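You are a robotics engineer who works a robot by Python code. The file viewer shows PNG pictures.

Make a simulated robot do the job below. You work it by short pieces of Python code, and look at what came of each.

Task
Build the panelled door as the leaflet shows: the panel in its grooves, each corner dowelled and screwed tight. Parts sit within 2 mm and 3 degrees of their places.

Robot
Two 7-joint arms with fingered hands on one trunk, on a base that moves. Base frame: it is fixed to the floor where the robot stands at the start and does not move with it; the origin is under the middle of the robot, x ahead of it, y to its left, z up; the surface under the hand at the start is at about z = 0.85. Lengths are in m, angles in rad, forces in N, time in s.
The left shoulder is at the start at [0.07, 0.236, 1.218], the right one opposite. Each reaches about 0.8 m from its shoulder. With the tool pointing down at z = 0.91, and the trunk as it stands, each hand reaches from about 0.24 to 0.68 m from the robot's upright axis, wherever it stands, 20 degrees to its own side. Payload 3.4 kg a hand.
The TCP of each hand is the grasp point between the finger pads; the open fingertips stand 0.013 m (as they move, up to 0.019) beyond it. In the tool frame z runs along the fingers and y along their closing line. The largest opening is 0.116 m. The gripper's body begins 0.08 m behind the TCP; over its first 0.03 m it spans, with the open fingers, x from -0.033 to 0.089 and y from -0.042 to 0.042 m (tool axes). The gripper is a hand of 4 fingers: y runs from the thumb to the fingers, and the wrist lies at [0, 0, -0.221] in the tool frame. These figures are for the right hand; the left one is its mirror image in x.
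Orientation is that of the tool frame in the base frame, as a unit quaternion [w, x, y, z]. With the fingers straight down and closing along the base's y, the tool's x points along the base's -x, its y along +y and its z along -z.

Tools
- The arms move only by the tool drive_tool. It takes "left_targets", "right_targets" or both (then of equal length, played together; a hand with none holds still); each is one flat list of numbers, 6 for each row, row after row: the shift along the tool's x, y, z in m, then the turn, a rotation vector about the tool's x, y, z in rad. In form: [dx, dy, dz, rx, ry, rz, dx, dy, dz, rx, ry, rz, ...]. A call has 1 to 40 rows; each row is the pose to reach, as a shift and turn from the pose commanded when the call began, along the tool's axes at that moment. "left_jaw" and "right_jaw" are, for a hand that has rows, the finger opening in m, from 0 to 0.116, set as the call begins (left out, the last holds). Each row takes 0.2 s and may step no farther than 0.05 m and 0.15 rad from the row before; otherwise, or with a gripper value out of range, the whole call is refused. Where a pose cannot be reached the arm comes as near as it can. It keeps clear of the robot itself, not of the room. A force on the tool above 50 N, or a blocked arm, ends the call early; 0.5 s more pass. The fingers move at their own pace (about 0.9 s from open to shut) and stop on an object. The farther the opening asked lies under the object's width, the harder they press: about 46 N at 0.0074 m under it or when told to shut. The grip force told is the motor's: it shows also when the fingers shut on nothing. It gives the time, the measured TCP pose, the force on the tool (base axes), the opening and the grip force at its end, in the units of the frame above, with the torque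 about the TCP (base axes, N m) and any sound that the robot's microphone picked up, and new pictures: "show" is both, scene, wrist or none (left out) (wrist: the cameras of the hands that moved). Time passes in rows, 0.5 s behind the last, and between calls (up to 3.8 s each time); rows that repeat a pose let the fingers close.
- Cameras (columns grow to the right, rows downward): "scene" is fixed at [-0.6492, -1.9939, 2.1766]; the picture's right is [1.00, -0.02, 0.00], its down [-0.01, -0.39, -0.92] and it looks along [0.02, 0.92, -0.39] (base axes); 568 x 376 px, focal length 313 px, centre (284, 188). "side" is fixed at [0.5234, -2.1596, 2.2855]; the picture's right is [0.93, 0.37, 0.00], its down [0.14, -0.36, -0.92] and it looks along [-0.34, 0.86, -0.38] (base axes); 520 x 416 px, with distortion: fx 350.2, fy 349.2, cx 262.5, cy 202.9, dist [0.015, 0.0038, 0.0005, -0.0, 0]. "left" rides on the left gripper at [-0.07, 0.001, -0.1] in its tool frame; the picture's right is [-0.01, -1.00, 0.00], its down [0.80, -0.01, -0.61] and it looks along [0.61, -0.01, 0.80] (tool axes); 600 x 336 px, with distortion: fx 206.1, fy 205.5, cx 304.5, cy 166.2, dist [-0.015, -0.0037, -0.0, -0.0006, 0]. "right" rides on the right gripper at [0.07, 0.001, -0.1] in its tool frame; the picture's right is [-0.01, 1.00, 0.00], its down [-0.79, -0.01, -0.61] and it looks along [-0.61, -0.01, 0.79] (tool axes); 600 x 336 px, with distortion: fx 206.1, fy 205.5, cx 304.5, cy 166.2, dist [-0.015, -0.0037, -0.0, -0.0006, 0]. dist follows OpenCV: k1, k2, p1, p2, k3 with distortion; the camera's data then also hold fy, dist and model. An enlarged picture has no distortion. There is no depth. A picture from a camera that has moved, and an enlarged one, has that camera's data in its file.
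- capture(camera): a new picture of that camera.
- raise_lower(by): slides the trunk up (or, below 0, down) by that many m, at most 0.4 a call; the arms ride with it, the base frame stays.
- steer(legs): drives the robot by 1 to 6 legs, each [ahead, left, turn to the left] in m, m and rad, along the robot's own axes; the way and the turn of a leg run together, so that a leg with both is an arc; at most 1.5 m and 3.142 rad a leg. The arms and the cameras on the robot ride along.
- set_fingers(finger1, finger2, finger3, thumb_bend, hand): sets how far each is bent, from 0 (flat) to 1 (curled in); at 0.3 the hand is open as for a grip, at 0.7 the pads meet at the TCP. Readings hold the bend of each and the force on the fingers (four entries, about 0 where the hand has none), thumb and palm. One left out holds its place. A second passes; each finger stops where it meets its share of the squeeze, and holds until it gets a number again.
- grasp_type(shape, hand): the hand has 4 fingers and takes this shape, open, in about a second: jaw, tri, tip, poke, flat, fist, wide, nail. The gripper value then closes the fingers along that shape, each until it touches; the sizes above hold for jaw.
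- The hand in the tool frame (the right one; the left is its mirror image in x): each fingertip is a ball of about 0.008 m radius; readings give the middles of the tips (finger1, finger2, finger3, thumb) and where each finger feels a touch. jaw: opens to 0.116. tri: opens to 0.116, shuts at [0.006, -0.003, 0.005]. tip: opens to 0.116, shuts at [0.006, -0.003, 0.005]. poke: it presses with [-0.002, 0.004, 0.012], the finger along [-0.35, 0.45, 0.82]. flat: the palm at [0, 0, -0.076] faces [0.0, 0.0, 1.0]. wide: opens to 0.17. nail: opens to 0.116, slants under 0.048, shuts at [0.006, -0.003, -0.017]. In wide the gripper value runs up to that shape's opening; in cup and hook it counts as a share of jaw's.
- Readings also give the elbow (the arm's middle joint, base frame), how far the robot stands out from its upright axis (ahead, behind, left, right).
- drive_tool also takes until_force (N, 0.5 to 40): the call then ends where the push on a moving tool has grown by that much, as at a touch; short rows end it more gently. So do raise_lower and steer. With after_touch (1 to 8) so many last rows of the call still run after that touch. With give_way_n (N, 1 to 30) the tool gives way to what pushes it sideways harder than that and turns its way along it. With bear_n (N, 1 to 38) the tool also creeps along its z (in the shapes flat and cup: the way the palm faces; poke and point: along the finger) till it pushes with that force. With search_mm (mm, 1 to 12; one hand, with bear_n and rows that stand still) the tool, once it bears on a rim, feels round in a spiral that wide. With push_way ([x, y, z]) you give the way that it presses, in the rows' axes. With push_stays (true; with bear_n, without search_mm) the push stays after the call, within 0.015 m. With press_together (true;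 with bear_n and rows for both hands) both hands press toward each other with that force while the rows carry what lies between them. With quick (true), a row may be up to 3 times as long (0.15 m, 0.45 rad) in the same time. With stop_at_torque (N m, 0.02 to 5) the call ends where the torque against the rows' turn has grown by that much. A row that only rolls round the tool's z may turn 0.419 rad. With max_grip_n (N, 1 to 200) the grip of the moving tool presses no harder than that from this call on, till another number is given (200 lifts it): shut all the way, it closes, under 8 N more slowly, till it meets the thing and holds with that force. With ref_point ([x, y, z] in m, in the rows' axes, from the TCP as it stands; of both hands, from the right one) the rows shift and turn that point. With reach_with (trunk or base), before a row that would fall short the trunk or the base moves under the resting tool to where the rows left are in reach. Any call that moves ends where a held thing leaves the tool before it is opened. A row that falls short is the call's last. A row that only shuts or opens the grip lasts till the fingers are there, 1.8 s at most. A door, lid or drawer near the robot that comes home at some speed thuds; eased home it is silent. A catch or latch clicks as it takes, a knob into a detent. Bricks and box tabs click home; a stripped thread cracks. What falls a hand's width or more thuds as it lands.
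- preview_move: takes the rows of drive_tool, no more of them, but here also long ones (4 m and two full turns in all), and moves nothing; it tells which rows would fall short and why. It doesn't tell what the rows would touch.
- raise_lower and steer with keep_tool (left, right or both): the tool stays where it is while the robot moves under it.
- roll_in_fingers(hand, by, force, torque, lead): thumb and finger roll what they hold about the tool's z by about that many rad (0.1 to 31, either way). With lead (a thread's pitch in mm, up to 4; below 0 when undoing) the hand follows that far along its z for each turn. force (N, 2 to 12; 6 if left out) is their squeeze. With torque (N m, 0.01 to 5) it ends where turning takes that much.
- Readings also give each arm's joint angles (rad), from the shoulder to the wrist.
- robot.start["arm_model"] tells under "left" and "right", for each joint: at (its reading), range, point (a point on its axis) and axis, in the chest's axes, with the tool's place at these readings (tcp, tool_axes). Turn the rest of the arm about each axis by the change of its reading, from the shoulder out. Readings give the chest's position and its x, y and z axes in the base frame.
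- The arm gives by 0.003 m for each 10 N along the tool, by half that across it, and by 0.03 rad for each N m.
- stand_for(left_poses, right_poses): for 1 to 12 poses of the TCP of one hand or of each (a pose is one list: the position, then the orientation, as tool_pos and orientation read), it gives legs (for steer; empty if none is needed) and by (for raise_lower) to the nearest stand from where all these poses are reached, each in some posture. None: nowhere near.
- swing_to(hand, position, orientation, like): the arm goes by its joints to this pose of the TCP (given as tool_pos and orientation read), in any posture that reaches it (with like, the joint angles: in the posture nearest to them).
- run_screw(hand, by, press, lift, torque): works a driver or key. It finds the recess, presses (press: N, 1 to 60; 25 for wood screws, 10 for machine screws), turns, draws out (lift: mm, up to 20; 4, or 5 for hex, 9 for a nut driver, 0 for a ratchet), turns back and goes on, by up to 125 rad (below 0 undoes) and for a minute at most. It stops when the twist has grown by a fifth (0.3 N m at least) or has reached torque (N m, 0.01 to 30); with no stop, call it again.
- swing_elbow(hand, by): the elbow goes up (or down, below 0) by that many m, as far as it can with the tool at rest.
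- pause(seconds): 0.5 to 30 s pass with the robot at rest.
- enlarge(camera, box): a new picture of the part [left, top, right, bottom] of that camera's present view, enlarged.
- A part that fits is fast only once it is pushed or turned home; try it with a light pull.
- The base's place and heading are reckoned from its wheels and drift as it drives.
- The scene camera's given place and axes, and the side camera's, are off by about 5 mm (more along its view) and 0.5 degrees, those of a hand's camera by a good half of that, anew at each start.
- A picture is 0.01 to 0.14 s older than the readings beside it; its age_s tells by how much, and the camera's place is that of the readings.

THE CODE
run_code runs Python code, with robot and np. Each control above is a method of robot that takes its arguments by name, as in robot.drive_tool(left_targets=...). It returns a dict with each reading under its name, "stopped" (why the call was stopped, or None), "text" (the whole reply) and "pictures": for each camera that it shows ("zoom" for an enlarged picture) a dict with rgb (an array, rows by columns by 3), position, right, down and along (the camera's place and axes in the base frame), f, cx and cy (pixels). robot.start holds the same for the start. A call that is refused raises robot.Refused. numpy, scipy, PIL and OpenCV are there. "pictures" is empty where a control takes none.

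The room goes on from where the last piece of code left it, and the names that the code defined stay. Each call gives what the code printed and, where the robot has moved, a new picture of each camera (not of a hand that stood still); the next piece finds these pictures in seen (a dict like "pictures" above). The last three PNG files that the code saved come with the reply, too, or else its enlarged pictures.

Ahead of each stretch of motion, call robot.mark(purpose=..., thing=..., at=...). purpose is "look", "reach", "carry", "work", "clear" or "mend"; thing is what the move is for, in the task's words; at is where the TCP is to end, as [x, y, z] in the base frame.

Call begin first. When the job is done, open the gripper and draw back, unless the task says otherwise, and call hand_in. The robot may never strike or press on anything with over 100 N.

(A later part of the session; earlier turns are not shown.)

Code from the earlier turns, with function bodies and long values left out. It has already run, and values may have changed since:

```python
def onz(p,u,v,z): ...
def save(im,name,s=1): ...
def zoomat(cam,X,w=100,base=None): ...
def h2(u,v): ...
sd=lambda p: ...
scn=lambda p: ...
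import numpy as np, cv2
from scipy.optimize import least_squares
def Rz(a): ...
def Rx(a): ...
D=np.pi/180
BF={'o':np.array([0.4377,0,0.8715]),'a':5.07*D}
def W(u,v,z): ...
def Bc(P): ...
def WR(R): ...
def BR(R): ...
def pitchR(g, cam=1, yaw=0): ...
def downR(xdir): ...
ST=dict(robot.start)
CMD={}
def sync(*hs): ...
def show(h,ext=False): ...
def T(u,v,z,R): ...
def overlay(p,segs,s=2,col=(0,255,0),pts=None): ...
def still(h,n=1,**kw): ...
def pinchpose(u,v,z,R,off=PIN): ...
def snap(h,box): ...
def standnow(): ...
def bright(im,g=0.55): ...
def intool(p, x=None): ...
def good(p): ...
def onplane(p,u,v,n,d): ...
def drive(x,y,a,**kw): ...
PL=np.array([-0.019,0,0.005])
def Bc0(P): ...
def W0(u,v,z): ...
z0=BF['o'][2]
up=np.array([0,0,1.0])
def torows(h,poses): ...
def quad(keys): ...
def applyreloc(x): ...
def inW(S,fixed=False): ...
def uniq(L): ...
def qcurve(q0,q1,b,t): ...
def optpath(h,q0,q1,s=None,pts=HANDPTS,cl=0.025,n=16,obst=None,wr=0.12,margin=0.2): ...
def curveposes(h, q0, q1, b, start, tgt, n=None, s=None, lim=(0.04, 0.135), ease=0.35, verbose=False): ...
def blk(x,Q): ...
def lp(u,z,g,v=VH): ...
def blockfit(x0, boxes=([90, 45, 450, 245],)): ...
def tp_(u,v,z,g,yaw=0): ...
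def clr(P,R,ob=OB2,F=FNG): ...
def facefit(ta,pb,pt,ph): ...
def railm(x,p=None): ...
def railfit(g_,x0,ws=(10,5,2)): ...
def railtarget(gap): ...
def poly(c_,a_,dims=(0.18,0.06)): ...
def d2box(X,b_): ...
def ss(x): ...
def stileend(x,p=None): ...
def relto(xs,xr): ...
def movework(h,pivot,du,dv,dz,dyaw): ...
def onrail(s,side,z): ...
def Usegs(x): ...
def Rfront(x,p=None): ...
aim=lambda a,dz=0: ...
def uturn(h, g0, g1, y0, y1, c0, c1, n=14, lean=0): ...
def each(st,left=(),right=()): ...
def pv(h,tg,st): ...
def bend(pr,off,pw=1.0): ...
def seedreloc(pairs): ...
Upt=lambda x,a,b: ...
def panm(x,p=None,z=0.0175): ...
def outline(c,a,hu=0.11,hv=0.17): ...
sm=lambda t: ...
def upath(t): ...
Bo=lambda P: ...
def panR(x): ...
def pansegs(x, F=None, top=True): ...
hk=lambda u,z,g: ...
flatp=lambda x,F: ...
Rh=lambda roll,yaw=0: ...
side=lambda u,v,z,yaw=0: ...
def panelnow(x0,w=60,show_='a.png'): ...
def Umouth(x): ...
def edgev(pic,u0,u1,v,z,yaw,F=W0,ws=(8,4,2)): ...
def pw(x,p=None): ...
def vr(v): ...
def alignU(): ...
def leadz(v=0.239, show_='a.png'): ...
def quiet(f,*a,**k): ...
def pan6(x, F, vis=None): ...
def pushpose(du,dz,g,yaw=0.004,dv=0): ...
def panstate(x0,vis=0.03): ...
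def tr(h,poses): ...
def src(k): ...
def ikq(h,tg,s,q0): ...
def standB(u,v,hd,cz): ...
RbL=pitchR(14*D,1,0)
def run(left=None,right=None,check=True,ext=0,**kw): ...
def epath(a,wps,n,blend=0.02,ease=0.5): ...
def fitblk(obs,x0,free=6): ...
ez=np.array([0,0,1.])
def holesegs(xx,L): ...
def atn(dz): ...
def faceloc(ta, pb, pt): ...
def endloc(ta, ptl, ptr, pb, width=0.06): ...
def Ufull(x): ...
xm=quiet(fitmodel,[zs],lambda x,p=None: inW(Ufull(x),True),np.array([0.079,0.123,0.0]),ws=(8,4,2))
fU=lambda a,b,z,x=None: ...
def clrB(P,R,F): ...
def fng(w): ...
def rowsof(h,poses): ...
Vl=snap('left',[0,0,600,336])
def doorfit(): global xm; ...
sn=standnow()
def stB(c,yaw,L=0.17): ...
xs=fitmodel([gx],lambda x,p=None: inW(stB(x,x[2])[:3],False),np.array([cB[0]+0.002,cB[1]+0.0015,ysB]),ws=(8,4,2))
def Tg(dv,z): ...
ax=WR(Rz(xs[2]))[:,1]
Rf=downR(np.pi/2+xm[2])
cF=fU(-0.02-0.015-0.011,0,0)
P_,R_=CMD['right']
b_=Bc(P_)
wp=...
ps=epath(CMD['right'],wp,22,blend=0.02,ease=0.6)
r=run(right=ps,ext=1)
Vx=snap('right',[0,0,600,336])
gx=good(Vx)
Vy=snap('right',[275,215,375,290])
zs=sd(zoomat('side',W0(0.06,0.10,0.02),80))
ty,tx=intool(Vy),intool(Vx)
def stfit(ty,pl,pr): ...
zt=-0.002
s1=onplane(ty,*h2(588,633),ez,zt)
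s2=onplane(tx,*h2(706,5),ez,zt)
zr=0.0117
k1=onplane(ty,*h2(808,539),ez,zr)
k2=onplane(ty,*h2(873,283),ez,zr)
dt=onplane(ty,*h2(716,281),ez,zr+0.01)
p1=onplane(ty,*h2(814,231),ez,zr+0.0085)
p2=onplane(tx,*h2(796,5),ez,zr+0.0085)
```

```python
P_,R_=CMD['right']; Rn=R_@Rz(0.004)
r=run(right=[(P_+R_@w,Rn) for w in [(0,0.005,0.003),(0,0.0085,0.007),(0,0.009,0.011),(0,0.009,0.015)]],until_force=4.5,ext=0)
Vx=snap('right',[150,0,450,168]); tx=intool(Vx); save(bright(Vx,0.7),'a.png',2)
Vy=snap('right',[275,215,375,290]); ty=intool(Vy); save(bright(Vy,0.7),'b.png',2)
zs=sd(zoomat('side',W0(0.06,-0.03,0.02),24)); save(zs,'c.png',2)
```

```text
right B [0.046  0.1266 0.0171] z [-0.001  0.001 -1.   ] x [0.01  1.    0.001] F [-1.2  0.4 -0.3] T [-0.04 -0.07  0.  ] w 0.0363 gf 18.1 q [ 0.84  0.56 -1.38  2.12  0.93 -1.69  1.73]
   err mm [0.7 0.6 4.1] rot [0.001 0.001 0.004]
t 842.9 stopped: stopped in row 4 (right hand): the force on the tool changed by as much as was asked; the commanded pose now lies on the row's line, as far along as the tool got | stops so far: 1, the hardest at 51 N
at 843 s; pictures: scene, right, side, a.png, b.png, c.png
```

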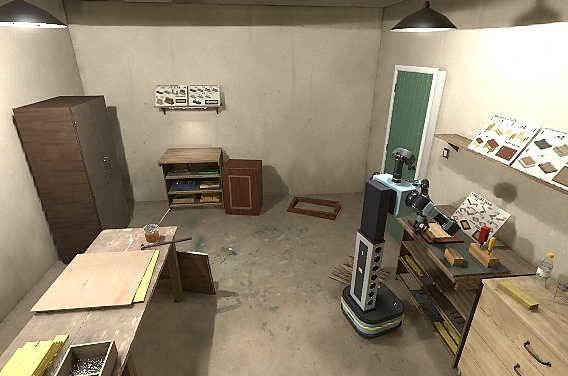

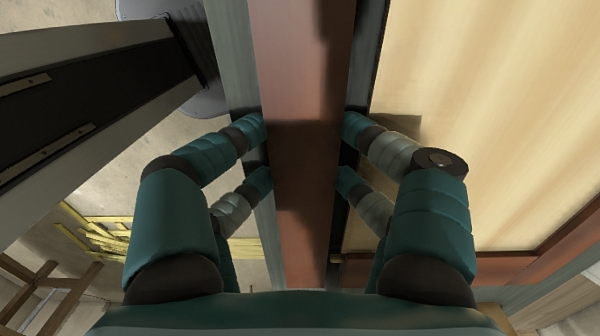

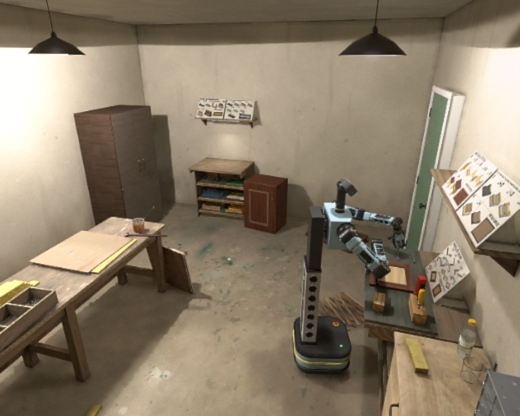

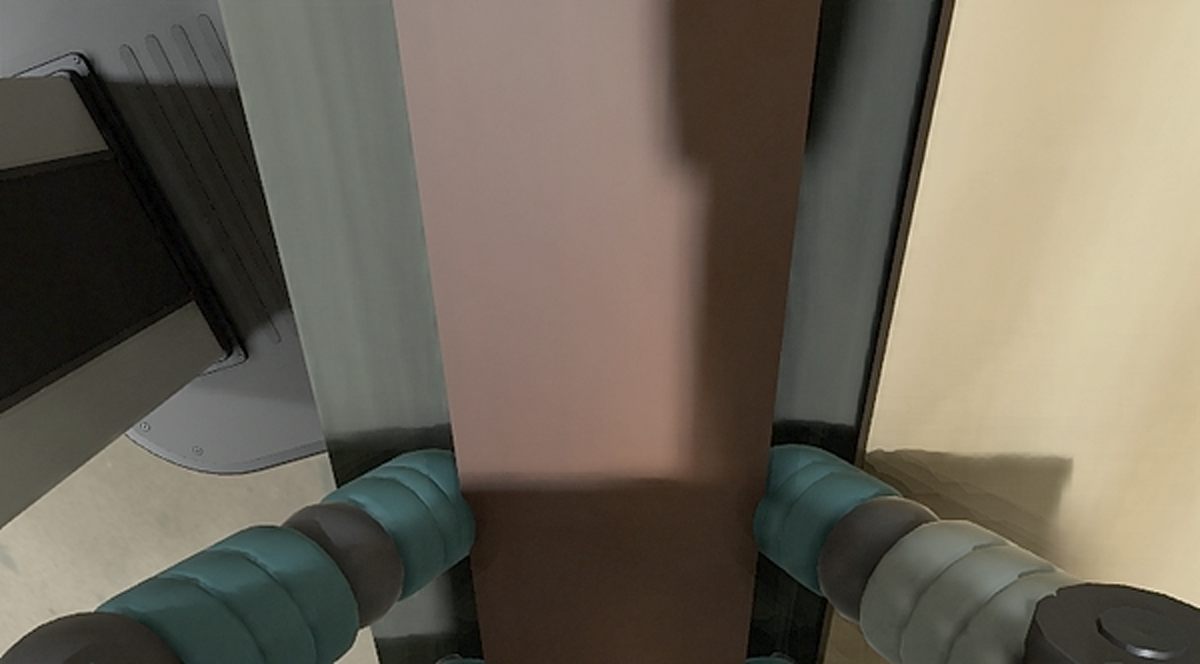

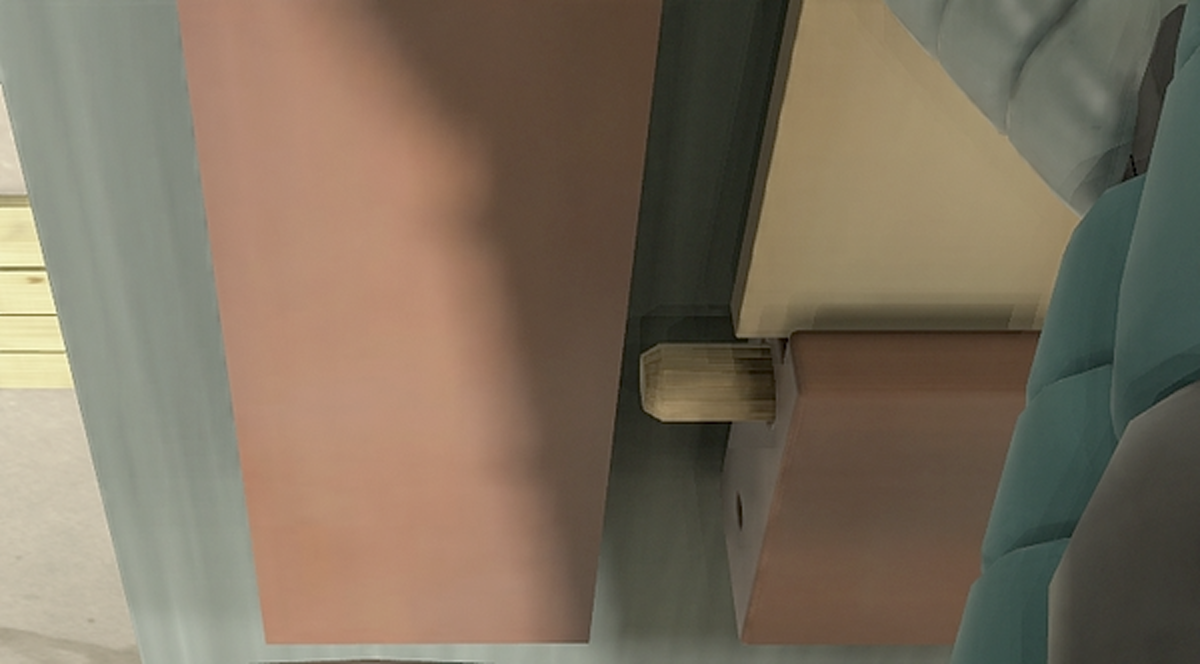

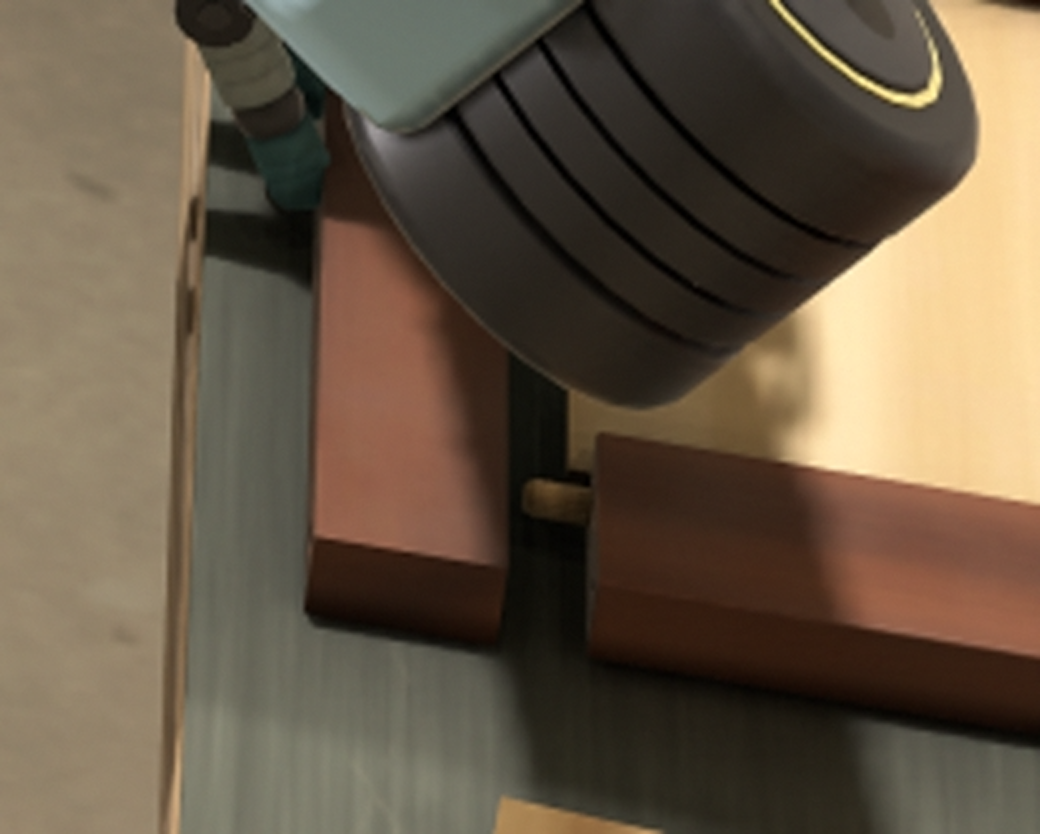

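```python
def edgeline(p,a,b,w=6,n=40):
    # subpixel points of an image edge between two picked pixels (2x picture coordinates)
    g=cv2.GaussianBlur(p['rgb'].astype(np.float32),(0,0),0.8); a=np.array(h2(*a)); b=np.array(h2(*b)); d=(b-a)/np.linalg.norm(b-a); nr=np.array([-d[1],d[0]]); out=[]
    s=np.arange(-w,w+0.01,0.25)
    for t in np.linspace(0,1,n):
        q=a+(b-a)*t+s[:,None]*nr; v=cv2.remap(g,q[:,0][None].astype(np.float32),q[:,1][None].astype(np.float32),cv2.INTER_CUBIC)[0]
        gr=np.linalg.norm(v[4:]-v[:-4],axis=1); k=gr.argmax(); lo,hi=max(0,k-5),k+6; wt=np.maximum(gr[lo:hi]-0.5*gr[k],0); out.append(a+(b-a)*t+nr*(s[2:-2][lo:hi]@wt/wt.sum()))
    return np.array(out)
def line3(p,a,b,z,B=None,w=4):
    X=np.array([onplane(p,u_,v_,ez,z) for u_,v_ in edgeline(p,a,b,w)]); return X if B is None else B(X)
zt=-0.003
A=line3(ty,(280,642),(575,642),zt); B_=line3(ty,(760,643),(945,644),zt); print('hand: stile end x',np.median(A[:,0]).round(4),np.polyfit(A[:,1],A[:,0],1).round(4),'rail x',np.median(B_[:,0]).round(4))
A=line3(zs,(325,537),(498,565),z0+0.02,Bc0); B_=line3(zs,(610,589),(1030,654),z0+0.02,Bc0); pf=np.polyfit(B_[:,0],B_[:,1],1); print('side top: dv',np.median(A[:,1]-np.polyval(pf,A[:,0])).round(4),pf.round(4))
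A=line3(zs,(315,616),(490,642),z0,Bc0); B_=line3(zs,(600,664),(1030,735),z0,Bc0); pf=np.polyfit(B_[:,0],B_[:,1],1); print('side bottom: dv',np.median(A[:,1]-np.polyval(pf,A[:,0])).round(4))
A=np.vstack([line3(ty,(660,20),(592,625),zt),line3(tx,(820,20),(775,420),zt)]); B_=np.vstack([line3(ty,(800,15),(742,320),zt+0.0085),line3(tx,(951,20),(872,430),zt+0.0085)])
print('stile edge',np.polyfit(A[:,0],A[:,1],1).round(4),'panel edge',np.polyfit(B_[:,0],B_[:,1],1).round(4),'dowel tip',onplane(ty,*h2(641,383),ez,zt+0.01),'rail end',onplane(ty,*h2(742,641),ez,zt))
zc=scn(zoomat('scene',W0(0.06,-0.03,0.02),24)); save(zc,'a.png',2)
zc2=scn(zoomat('scene',W0(0.06,0.27,0.02),24)); save(zc2,'b.png',2)
```

```text
hand: stile end x -0.1719 [ 0.0051 -0.1719] rail x -0.1724
side top: dv 0.0009 [-0.0002 -0.0446]
side bottom: dv -0.007
stile edge [-0.0029  0.021 ] panel edge [0.0046 0.0358] dowel tip [-0.1277  0.0259  0.007 ] rail end [-0.1713  0.0406 -0.003 ]
at 843 s; pictures: a.png, b.png
```

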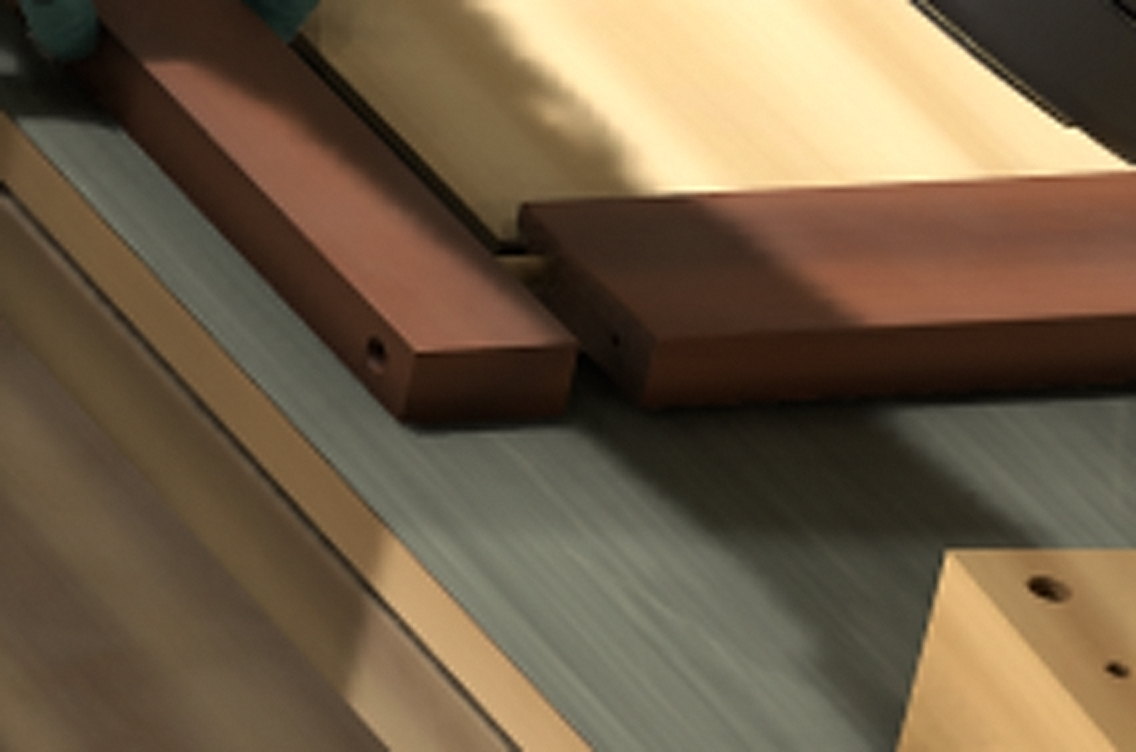

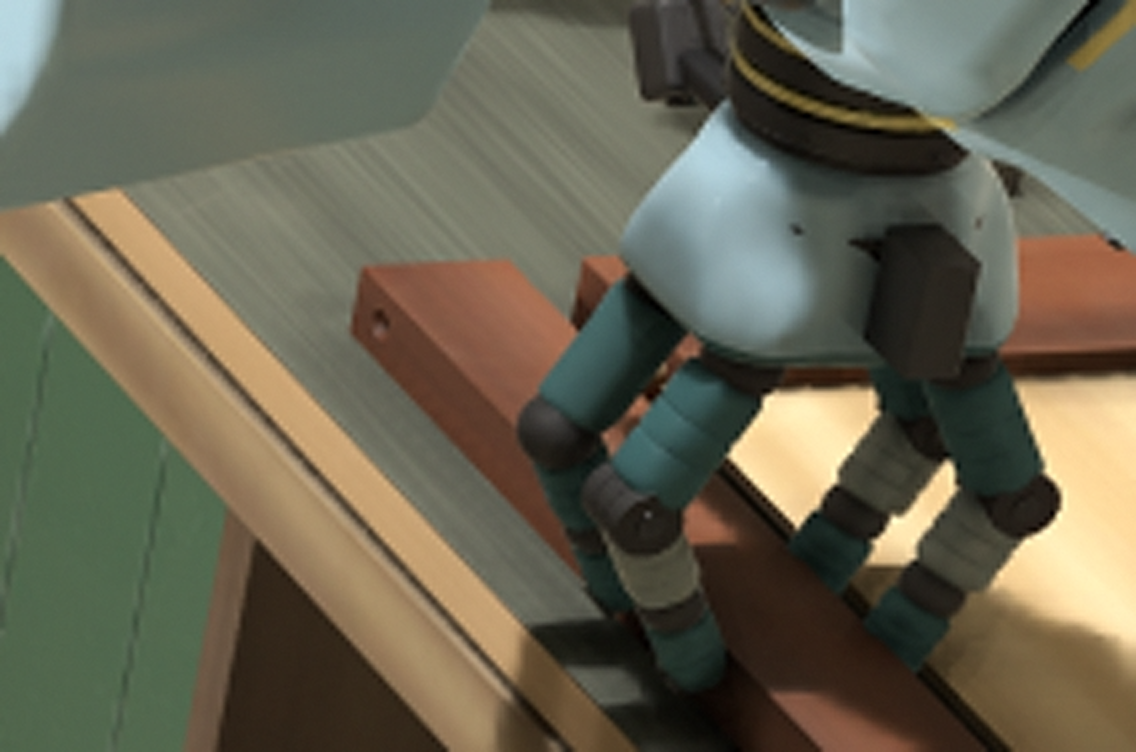

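```python
P_,R_=CMD['right']; Rn=R_@Rz(0.0075)
r=run(right=[(P_+R_@[-0.0007,0.0,0.0004],Rn)])
Vy=snap('right',[275,215,375,290]); save(bright(Vy,0.7),'b.png',2)
P_,R_=CMD['right']
robot.mark(purpose='clear',thing='second stile',at=[float(x) for x in P_+0.025*up])
r=run(right=[(P_+R_@w,R_) for w in [(0,-0.0003,0),(0,-0.0005,-0.001),(0,-0.0005,-0.007),(0,-0.001,-0.026)]],right_jaw=0.0435,ext=1)
Vx=snap('right',[150,0,450,168]); tx=intool(Vx); save(bright(Vx,0.7),'a.png',2)
Vy=snap('right',[275,205,375,280]); ty=intool(Vy); save(bright(Vy,0.7),'c.png',2)
```

```text
right B [0.0464 0.1266 0.017 ] z [-0.001  0.001 -1.   ] x [0.017 1.    0.001] F [ 1.2 -0.3  0.7] T [-0.05 -0.01  0.06] w 0.0363 gf 17.9 q [ 0.84  0.56 -1.38  2.12  0.93 -1.7   1.74]
   err mm [0.4 0.8 0.3] rot [ 0. -0.  0.]
t 843.6 stopped: None | stops so far: 1, the hardest at 51 N
right B [0.0426 0.1246 0.0427] z [-0.001  0.002 -1.   ] x [0.02  1.    0.001] F [-0.4 -0.5  0.4] T [ 0.04 -0.01  0.01] w 0.0438 gf 0.0 q [ 0.86  0.56 -1.34  2.17  0.98 -1.75  1.76]
   tips [[0.0193, 0.0284, 0.0039], [-0.0179, 0.03, 0.0059], [-0.0192, -0.0291, 0.0044], [0.0187, -0.0292, 0.0035]] bend [0.55, 0.55, 0.56, 0.55] ff [0.0, 0.0, 0.0, 0.1, 0.0, 0.0]
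   err mm [-2.4 -1.2 -0. ] rot [ 0.    -0.    -0.002]
t 845.4 stopped: None | stops so far: 1, the hardest at 51 N
at 845 s; pictures: scene, right, side, b.png, a.png, c.png
```

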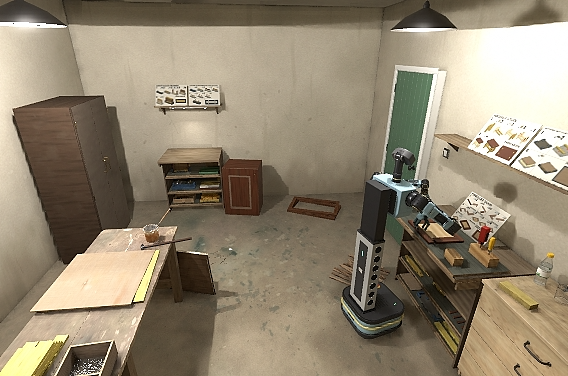

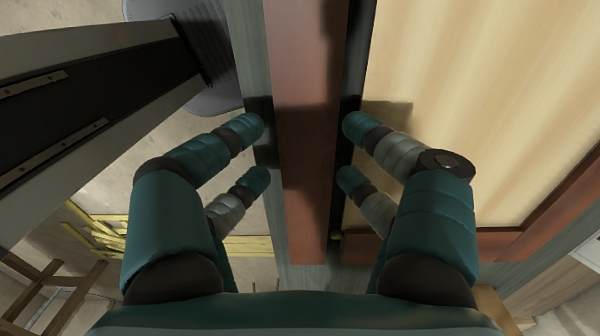

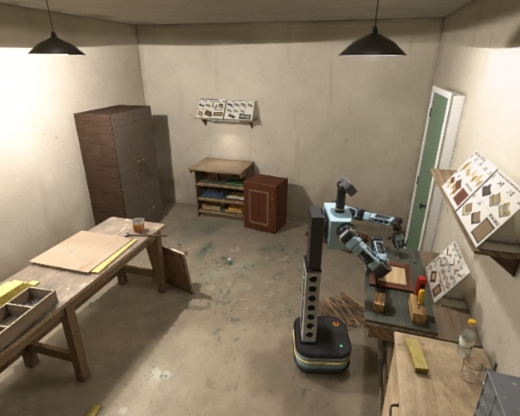

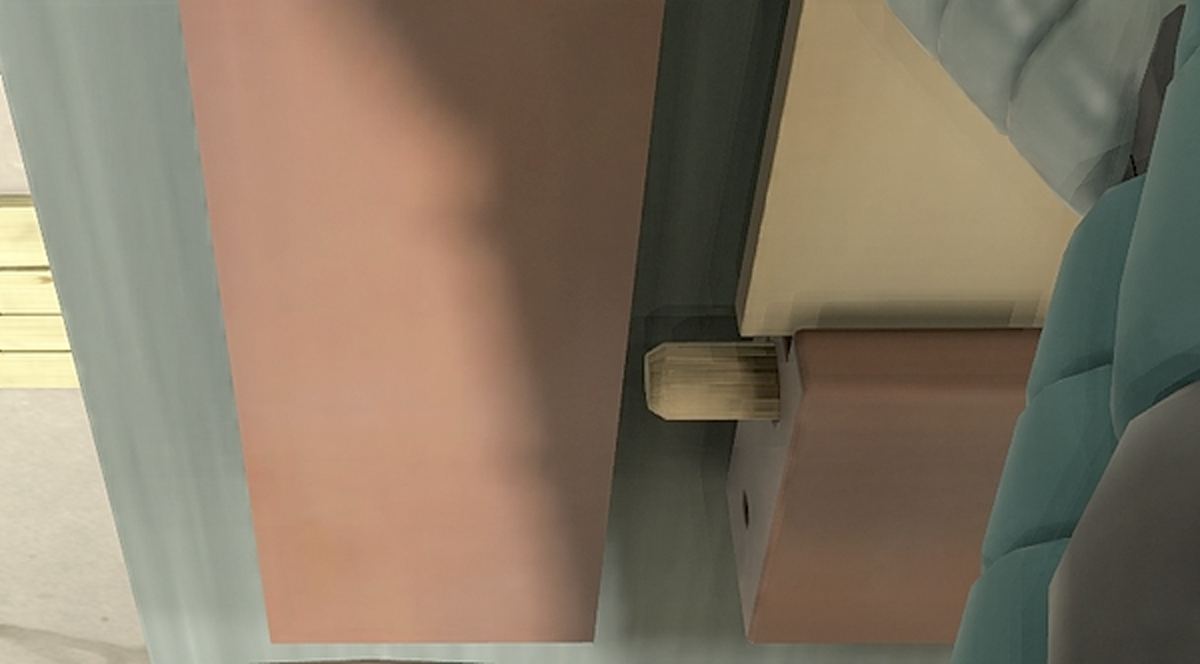

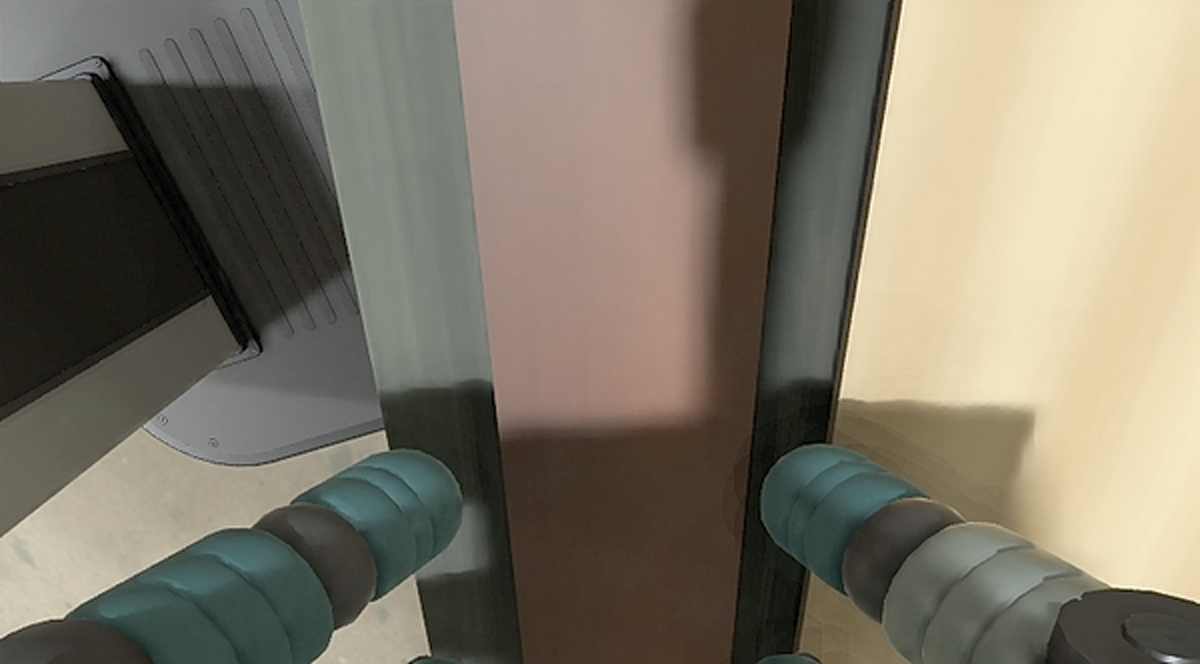

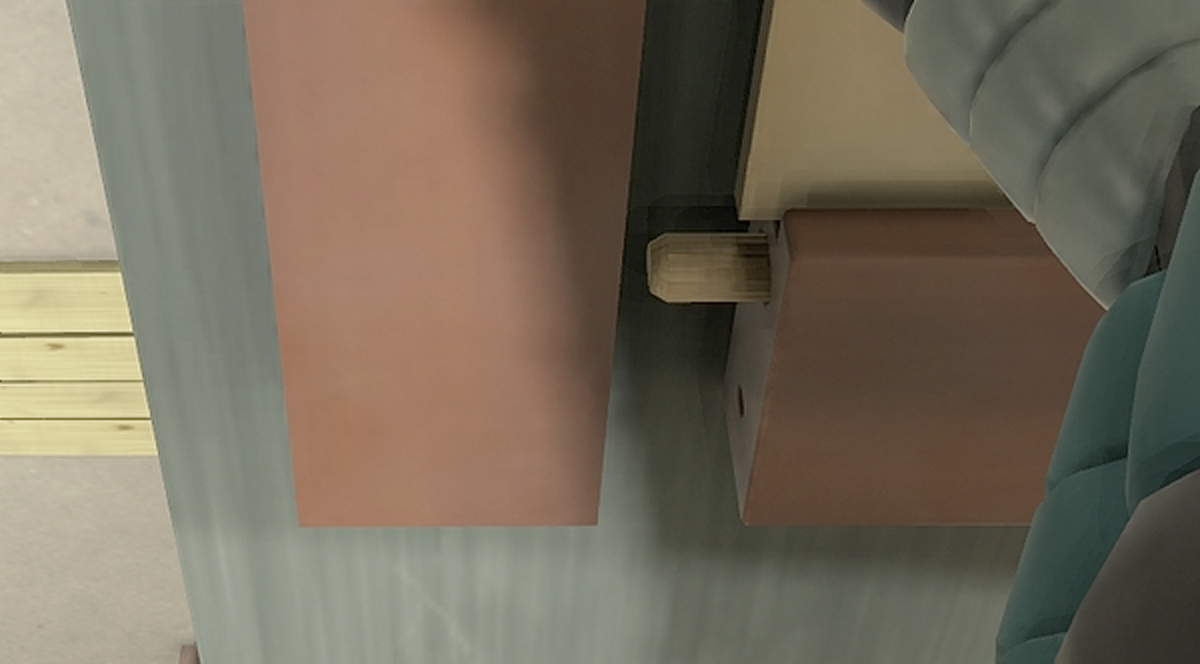

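```python
zt=0.0225
A=np.vstack([line3(ty,(644,20),(599,510),zt),line3(tx,(792,20),(760,380),zt)]); B_=np.vstack([line3(ty,(768,15),(742,205),zt+0.0085),line3(tx,(900,20),(843,380),zt+0.0085)])
print('stile edge',np.polyfit(A[:,0],A[:,1],1).round(4),'panel edge',np.polyfit(B_[:,0],B_[:,1],1).round(4))
qLn=np.array(ST['left_joint angles']); qRn=np.array(ST['right_joint angles']); qRn[6]=0.0
def pushR(u,v,roll=0,z=0.012,yaw=0): return pinchpose(u,v,z,Rz(yaw)@Rx(roll*D)@downR(np.pi),PL)
for v,hd in ((0.11,-15),(0.13,-18),(0.15,-20),(0.15,-17),(0.17,-22)):
    st=standB(-0.275,v,hd,sn[3])
    l=[ikq('left',pinchpose(0.314,vv,0.01,RbL,PL),st,qLn) for vv in(0.0,0.25)]
    rr=[ikq('right',pushR(0.03,vv,ro),st,qRn) for vv,ro in((0.0,0),(0.125,0),(0.235,0),(0.235,12),(0.235,20))]
    print(v,hd,'L q4',[(int(a[0]),float(a[2][3])) for a in l],'R',[(a[1] if a[0] else -1) for a in rr],rr[-2][2])
```

```text
stile edge [-0.0086  0.0229] panel edge [-0.0063  0.0383]
0.11 -15 L q4 [(1, 0.84), (1, 1.55)] R [0.43, 0.4, 0.03, 0.21, 0.32] [ 0.99 -0.2  -1.63  1.56  1.02 -1.41 -0.07]
0.13 -18 L q4 [(1, 0.84), (1, 1.59)] R [0.44, 0.42, 0.05, 0.23, 0.34] [ 1.   -0.18 -1.64  1.59  1.03 -1.41 -0.11]
0.15 -20 L q4 [(1, 0.8), (1, 1.61)] R [0.45, 0.45, 0.09, 0.26, 0.37] [ 1.02 -0.14 -1.65  1.63  1.05 -1.4  -0.14]
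0.15 -17 L q4 [(1, 0.63), (1, 1.55)] R [0.4, 0.5, 0.14, 0.31, 0.42] [ 1.05 -0.09 -1.67  1.67  1.07 -1.38 -0.08]
0.17 -22 L q4 [(1, 0.74), (1, 1.62)] R [0.46, 0.48, 0.12, 0.3, 0.41] [ 1.04 -0.11 -1.66  1.67  1.08 -1.39 -0.17]
at 845 s; pictures: none, as the robot has not moved
```

```python
S5=standB(-0.275,0.12,-17.5,sn[3])
P_,R_=CMD['right']
hv=pushR(0.008,0.126,0,0.05)
ps=epath(CMD['right'],[(P_+0.012*up,R_@Rz(-0.25)),hv],12,blend=0.02,ease=0.3); torows('right',ps)
robot.mark(purpose='reach',thing='front of the second stile',at=[float(x) for x in pushR(0.017,0.126)[0]])
r=run(right=ps,right_jaw=0.012,max_grip_n=18)
r=drive(S5[0],S5[1],S5[2]+0.5*D,keep_tool='right'); show('left'); show('right')
Vx=snap('right',[0,0,600,336]); save(Vx,'a.png',2); Vl=snap('left',[0,0,600,336]); save(Vl,'b.png',2)
```

```text
right max step 0.006 0.152
Traceback (most recent call last):
  File "code390", line 6, in <module>
    r=run(right=ps,right_jaw=0.012,max_grip_n=18)
  File "code334", line 8, in run
    r=upd(robot.drive_tool(**a,**kw))
          ~~~~~~~~~~~~~~~~^^^^^^^^^^
Refused: row 6 steps farther than a row can; nothing moved
at 845 s; pictures: scene, side
```

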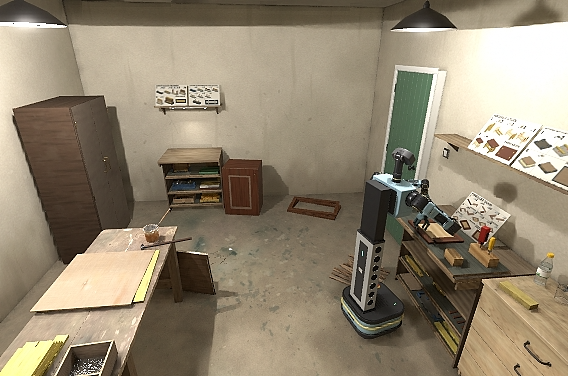

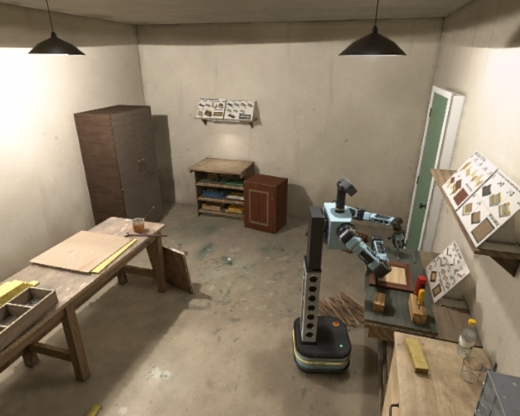

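```python
ps=epath(CMD['right'],[(P_+0.012*up,R_@Rz(-0.25)),hv],13,blend=0.02,ease=0.3); torows('right',ps)
r=run(right=ps,right_jaw=0.012,max_grip_n=18)
r=drive(S5[0],S5[1],S5[2]+0.5*D,keep_tool='right'); show('left'); show('right')
Vx=snap('right',[0,0,600,336]); save(Vx,'a.png',2); Vl=snap('left',[0,0,600,336]); save(Vl,'b.png',2)
```

```text
right max step 0.006 0.14
right B [-0.0118  0.1268  0.0548] z [ 0.004  0.002 -1.   ] x [-1.     0.006 -0.004] F [ 0.5 -0.7 -0.7] T [ 0.    0.01 -0.01] w 0.0118 gf 0.0 q [ 1.07  0.51 -1.57  2.31  1.07 -1.68  0.46]
   err mm [-0.8  0.8 -0.2] rot [ 0.002 -0.004 -0.006]
t 848.5 stopped: None | stops so far: 1, the hardest at 51 N
base [0.1527, 0.0863, -0.218] stopped None stops so far: 1, the hardest at 51 N
left B [0.3357 0.122  0.073 ] z [ 0.23  -0.013 -0.973] x [ 0.972 -0.036  0.23 ] F [ 0.7 -0.4  0.4] T [-0.   -0.02  0.03] w 0.0129 gf 0.0 q [ 1.03  0.59 -1.07  1.47  0.91 -1.56 -0.56]
right B [-0.0118  0.1217  0.0534] z [-0.002 -0.002 -1.   ] x [-1.     0.03   0.002] F [ 1.5  0.  -0.8] T [0.   0.   0.01] w 0.0118 gf 0.0 q [ 1.13  0.01 -1.64  1.92  1.14 -1.66  0.04]
at 854 s; pictures: scene, right, left, side, a.png, b.png
```

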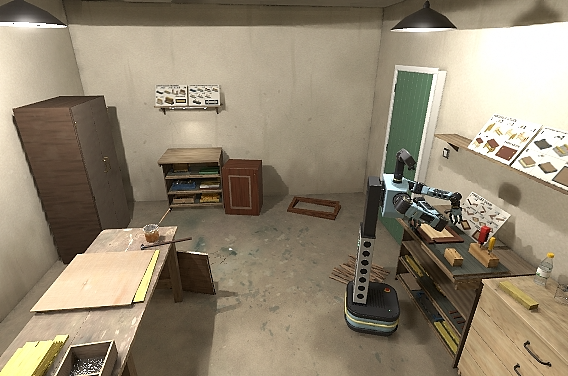

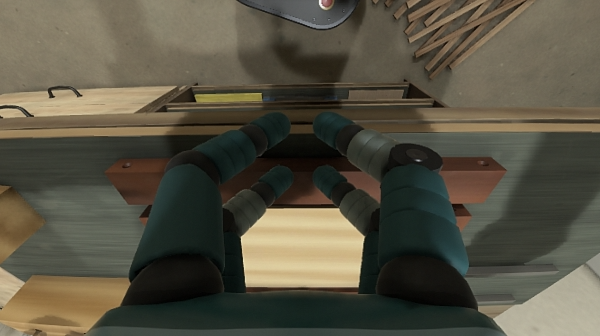

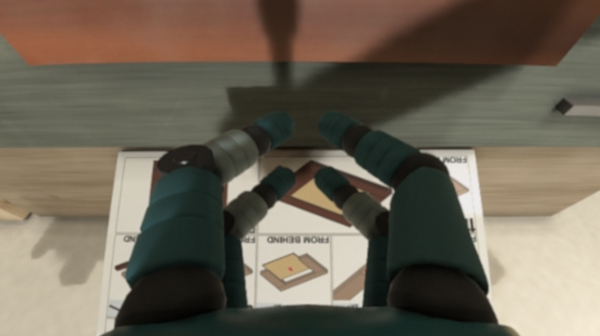

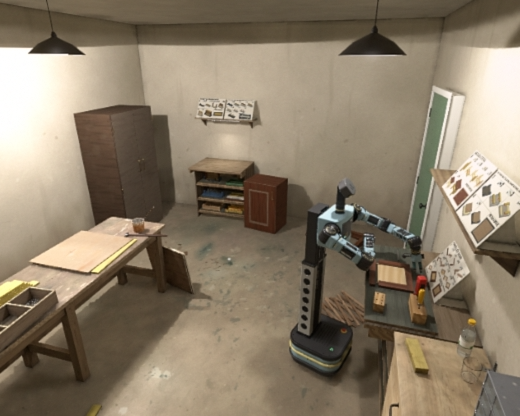

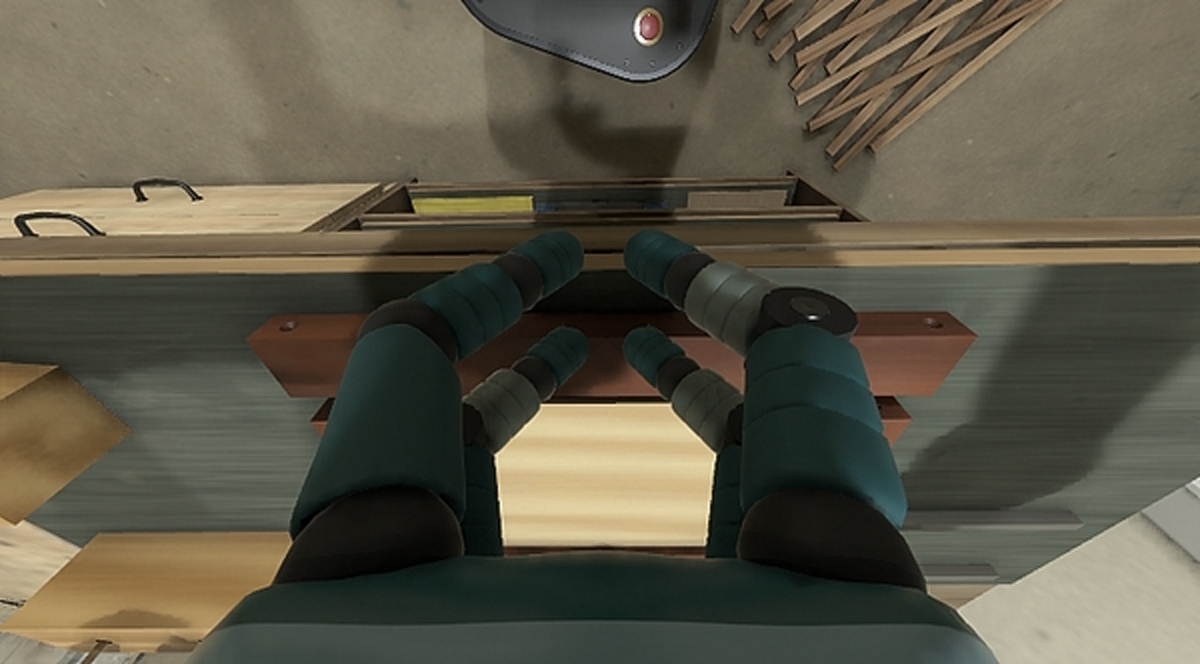

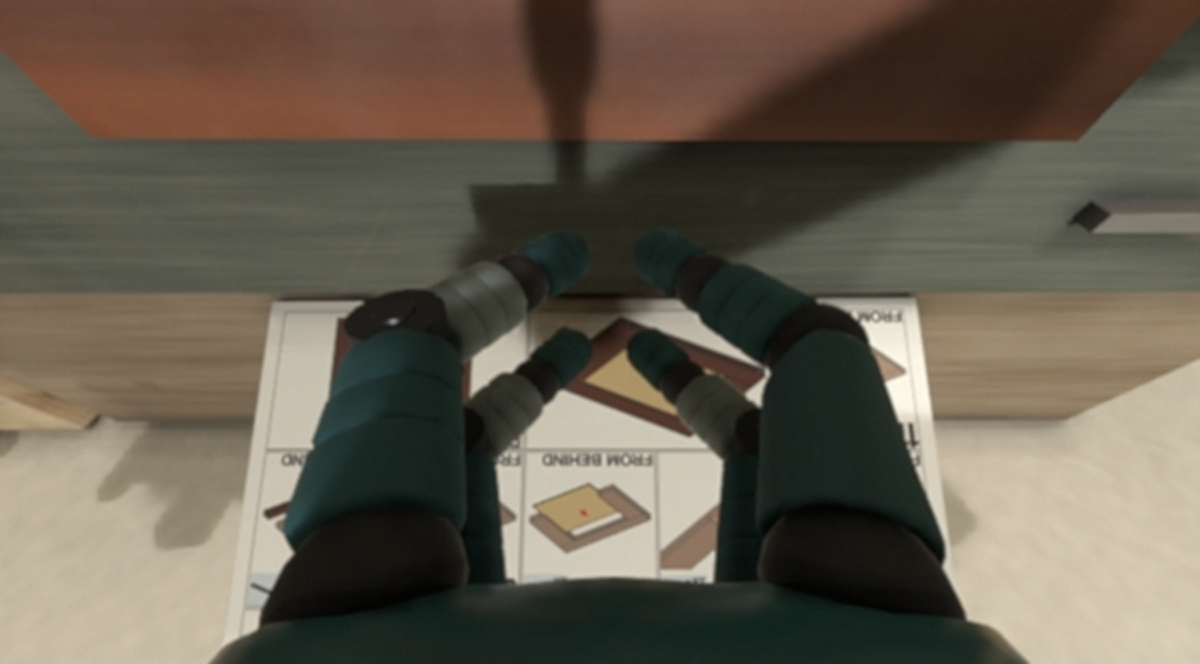

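```python
doorfit(); gx=good(Vx); gl=good(Vl); GAP=0.0195
pairs=[(fU(-GAP-0.04,-0.17,0.02),onz(gx,*h2(248,338),z0+0.02)),(fU(-GAP-0.04,0.17,0.02),onz(gx,*h2(977,335),z0+0.02)),(fU(-GAP,-0.17,0.02),onz(gx,*h2(291,397),z0+0.02)),(fU(-GAP,0.17,0.02),onz(gx,*h2(934,395),z0+0.02))]
for Q,X in pairs: print(Q.round(4),Bc(X))
x=seedreloc(pairs); applyreloc(x)
fr_=[Bc(onz(gl,*h2(*p_),z0+0.02)) for p_ in((92,137),(1079,139))]; print('left sees',fr_,'true',fU(0.22,-0.17,0.02),fU(0.22,0.17,0.02))
sn=standnow(); print('base B',Bc(np.array([sn[0],sn[1],z0])),np.degrees(sn[2]-BF['a'])); show('left'); show('right')
```

```text
mouth [ 0.0827  0.1258 -0.0086]
[ 0.0218 -0.0437  0.02  ] [ 0.0194 -0.0475  0.02  ]
[0.0247 0.2963 0.02  ] [0.0288 0.2912 0.02  ]
[ 0.0618 -0.0441  0.02  ] [ 0.0598 -0.0501  0.02  ]
[0.0647 0.2959 0.02  ] [0.0693 0.2916 0.02  ]
seed [-0.0052 -0.0077 -0.0192] 0.0009
BF [ 0.4362 -0.0071  0.8715] 4.994772383081896
left sees [array([ 0.2998, -0.0503,  0.02  ]), array([0.3031, 0.296 , 0.02  ])] true [ 0.3013 -0.0461  0.02  ] [0.3042 0.2939 0.02  ]
base B [-0.2743  0.1177  0.    ] -17.485252316933842
left B [0.3346 0.1324 0.073 ] z [ 0.23  -0.008 -0.973] x [ 0.973 -0.018  0.23 ] F [ 0.7 -0.4  0.4] T [-0.   -0.02  0.03] w 0.0129 gf 0.0 q [ 1.03  0.59 -1.07  1.47  0.91 -1.56 -0.56]
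right B [-0.0129  0.1254  0.0534] z [-0.002 -0.002 -1.   ] x [-1.     0.011  0.002] F [ 1.5  0.1 -0.8] T [0.   0.   0.01] w 0.0118 gf 0.0 q [ 1.13  0.01 -1.64  1.92  1.14 -1.66  0.04]
at 854 s; pictures: a.png
```

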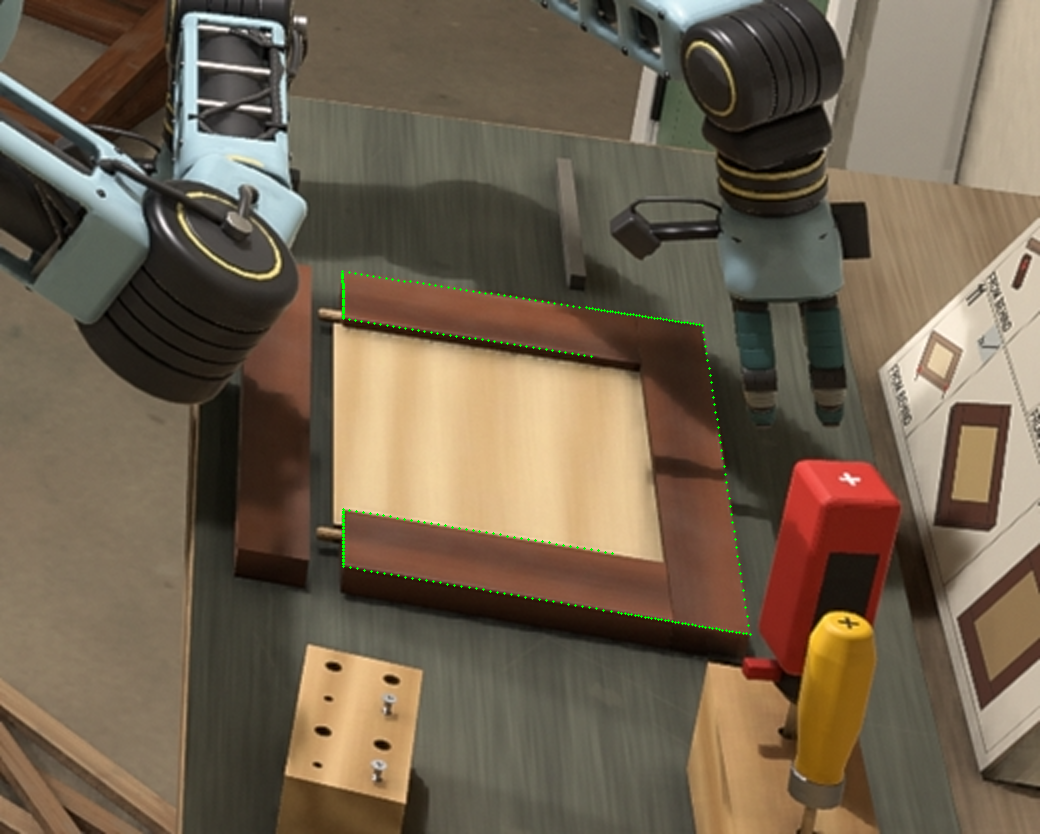

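```python
sync(); yU=xm[2]; au=WR(Rz(yU))[:,0]
RbL=pitchR(14*D,1,yU)
pl_=epath(CMD['left'],[pinchpose(0.317,0.1235,0.028,RbL,PL),pinchpose(0.3135,0.1235,0.0095,RbL,PL)],6,blend=0.008)
pr_=epath(CMD['right'],[pushR(0.007,0.126,0,0.025,yU),pushR(0.009,0.126,0,0.0135,yU)],6,blend=0.008)
r=run(left=pl_,right=pr_)
if not r['stopped']:
    P_,R_=CMD['right']; Pl,Rl=CMD['left']; n=7
    robot.mark(purpose='work',thing='press the second stile onto the dowels',at=[float(x) for x in P_+0.025*au])
    r=run(right=[(P_+au*0.003*(i+1),R_) for i in range(n)],left=[(Pl-au*0.002*min(1,max(0,(i-3)/3)),Rl) for i in range(n)],until_force=22)
def gaps(save_=True):
    a_=sd(zoomat('side',W0(0.07,-0.02,0.02),18)); b_=sd(zoomat('side',W0(0.07,0.27,0.02),18)); save(np.hstack([a_['rgb'],b_['rgb']]),'a.png'); return a_,b_
gaps(); Vx=snap('right',[60,110,540,250]); save(bright(Vx,0.7),'b.png',2)
```

```text
left B [0.3325 0.1204 0.0203] z [ 0.245  0.004 -0.97 ] x [ 0.97  -0.011  0.244] F [ 0.5 -0.3  0.8] T [0.03 0.01 0.01] w 0.0129 gf 0.1 q [ 0.96  0.53 -1.12  1.39  0.83 -1.46 -0.53]
   err mm [ 1.8 -3.   1.4] rot [ 0.006 -0.003 -0.001]
right B [-0.0093  0.1272  0.0171] z [-0.002 -0.002 -1.   ] x [-1.     0.011  0.002] F [0.8 0.  0. ] T [-0.   -0.01  0.01] w 0.0118 gf 0.1 q [ 1.09  0.01 -1.7   1.85  1.07 -1.58  0.  ]
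   err mm [ 0.7  1.  -1.4] rot [-0.002  0.002 -0.002]
t 855.9 stopped: None | stops so far: 1, the hardest at 51 N
left B [0.3307 0.122  0.0206] z [ 0.245  0.004 -0.97 ] x [ 0.97  -0.011  0.244] F [2.5 0.1 2.3] T [ 0.02  0.07 -0.02] w 0.0125 gf 0.0 q [ 0.96  0.54 -1.11  1.4   0.83 -1.46 -0.53]
   err mm [ 2.  -1.3  1.7] rot [ 0.006 -0.003 -0.001]
right B [0.0095 0.1255 0.018 ] z [-0.002 -0.002 -1.   ] x [-1.     0.011  0.002] F [-5.2 -0.9  0.3] T [-0.03  0.    0.02] w 0.0118 gf 0.0 q [ 1.1   0.   -1.68  1.79  1.09 -1.57 -0.05]
   err mm [-1.5 -0.5 -0.5] rot [-0.002  0.002 -0.002]
t 858.0 stopped: None | stops so far: 1, the hardest at 51 N
at 858 s; pictures: scene, right, left, side, a.png, b.png
```

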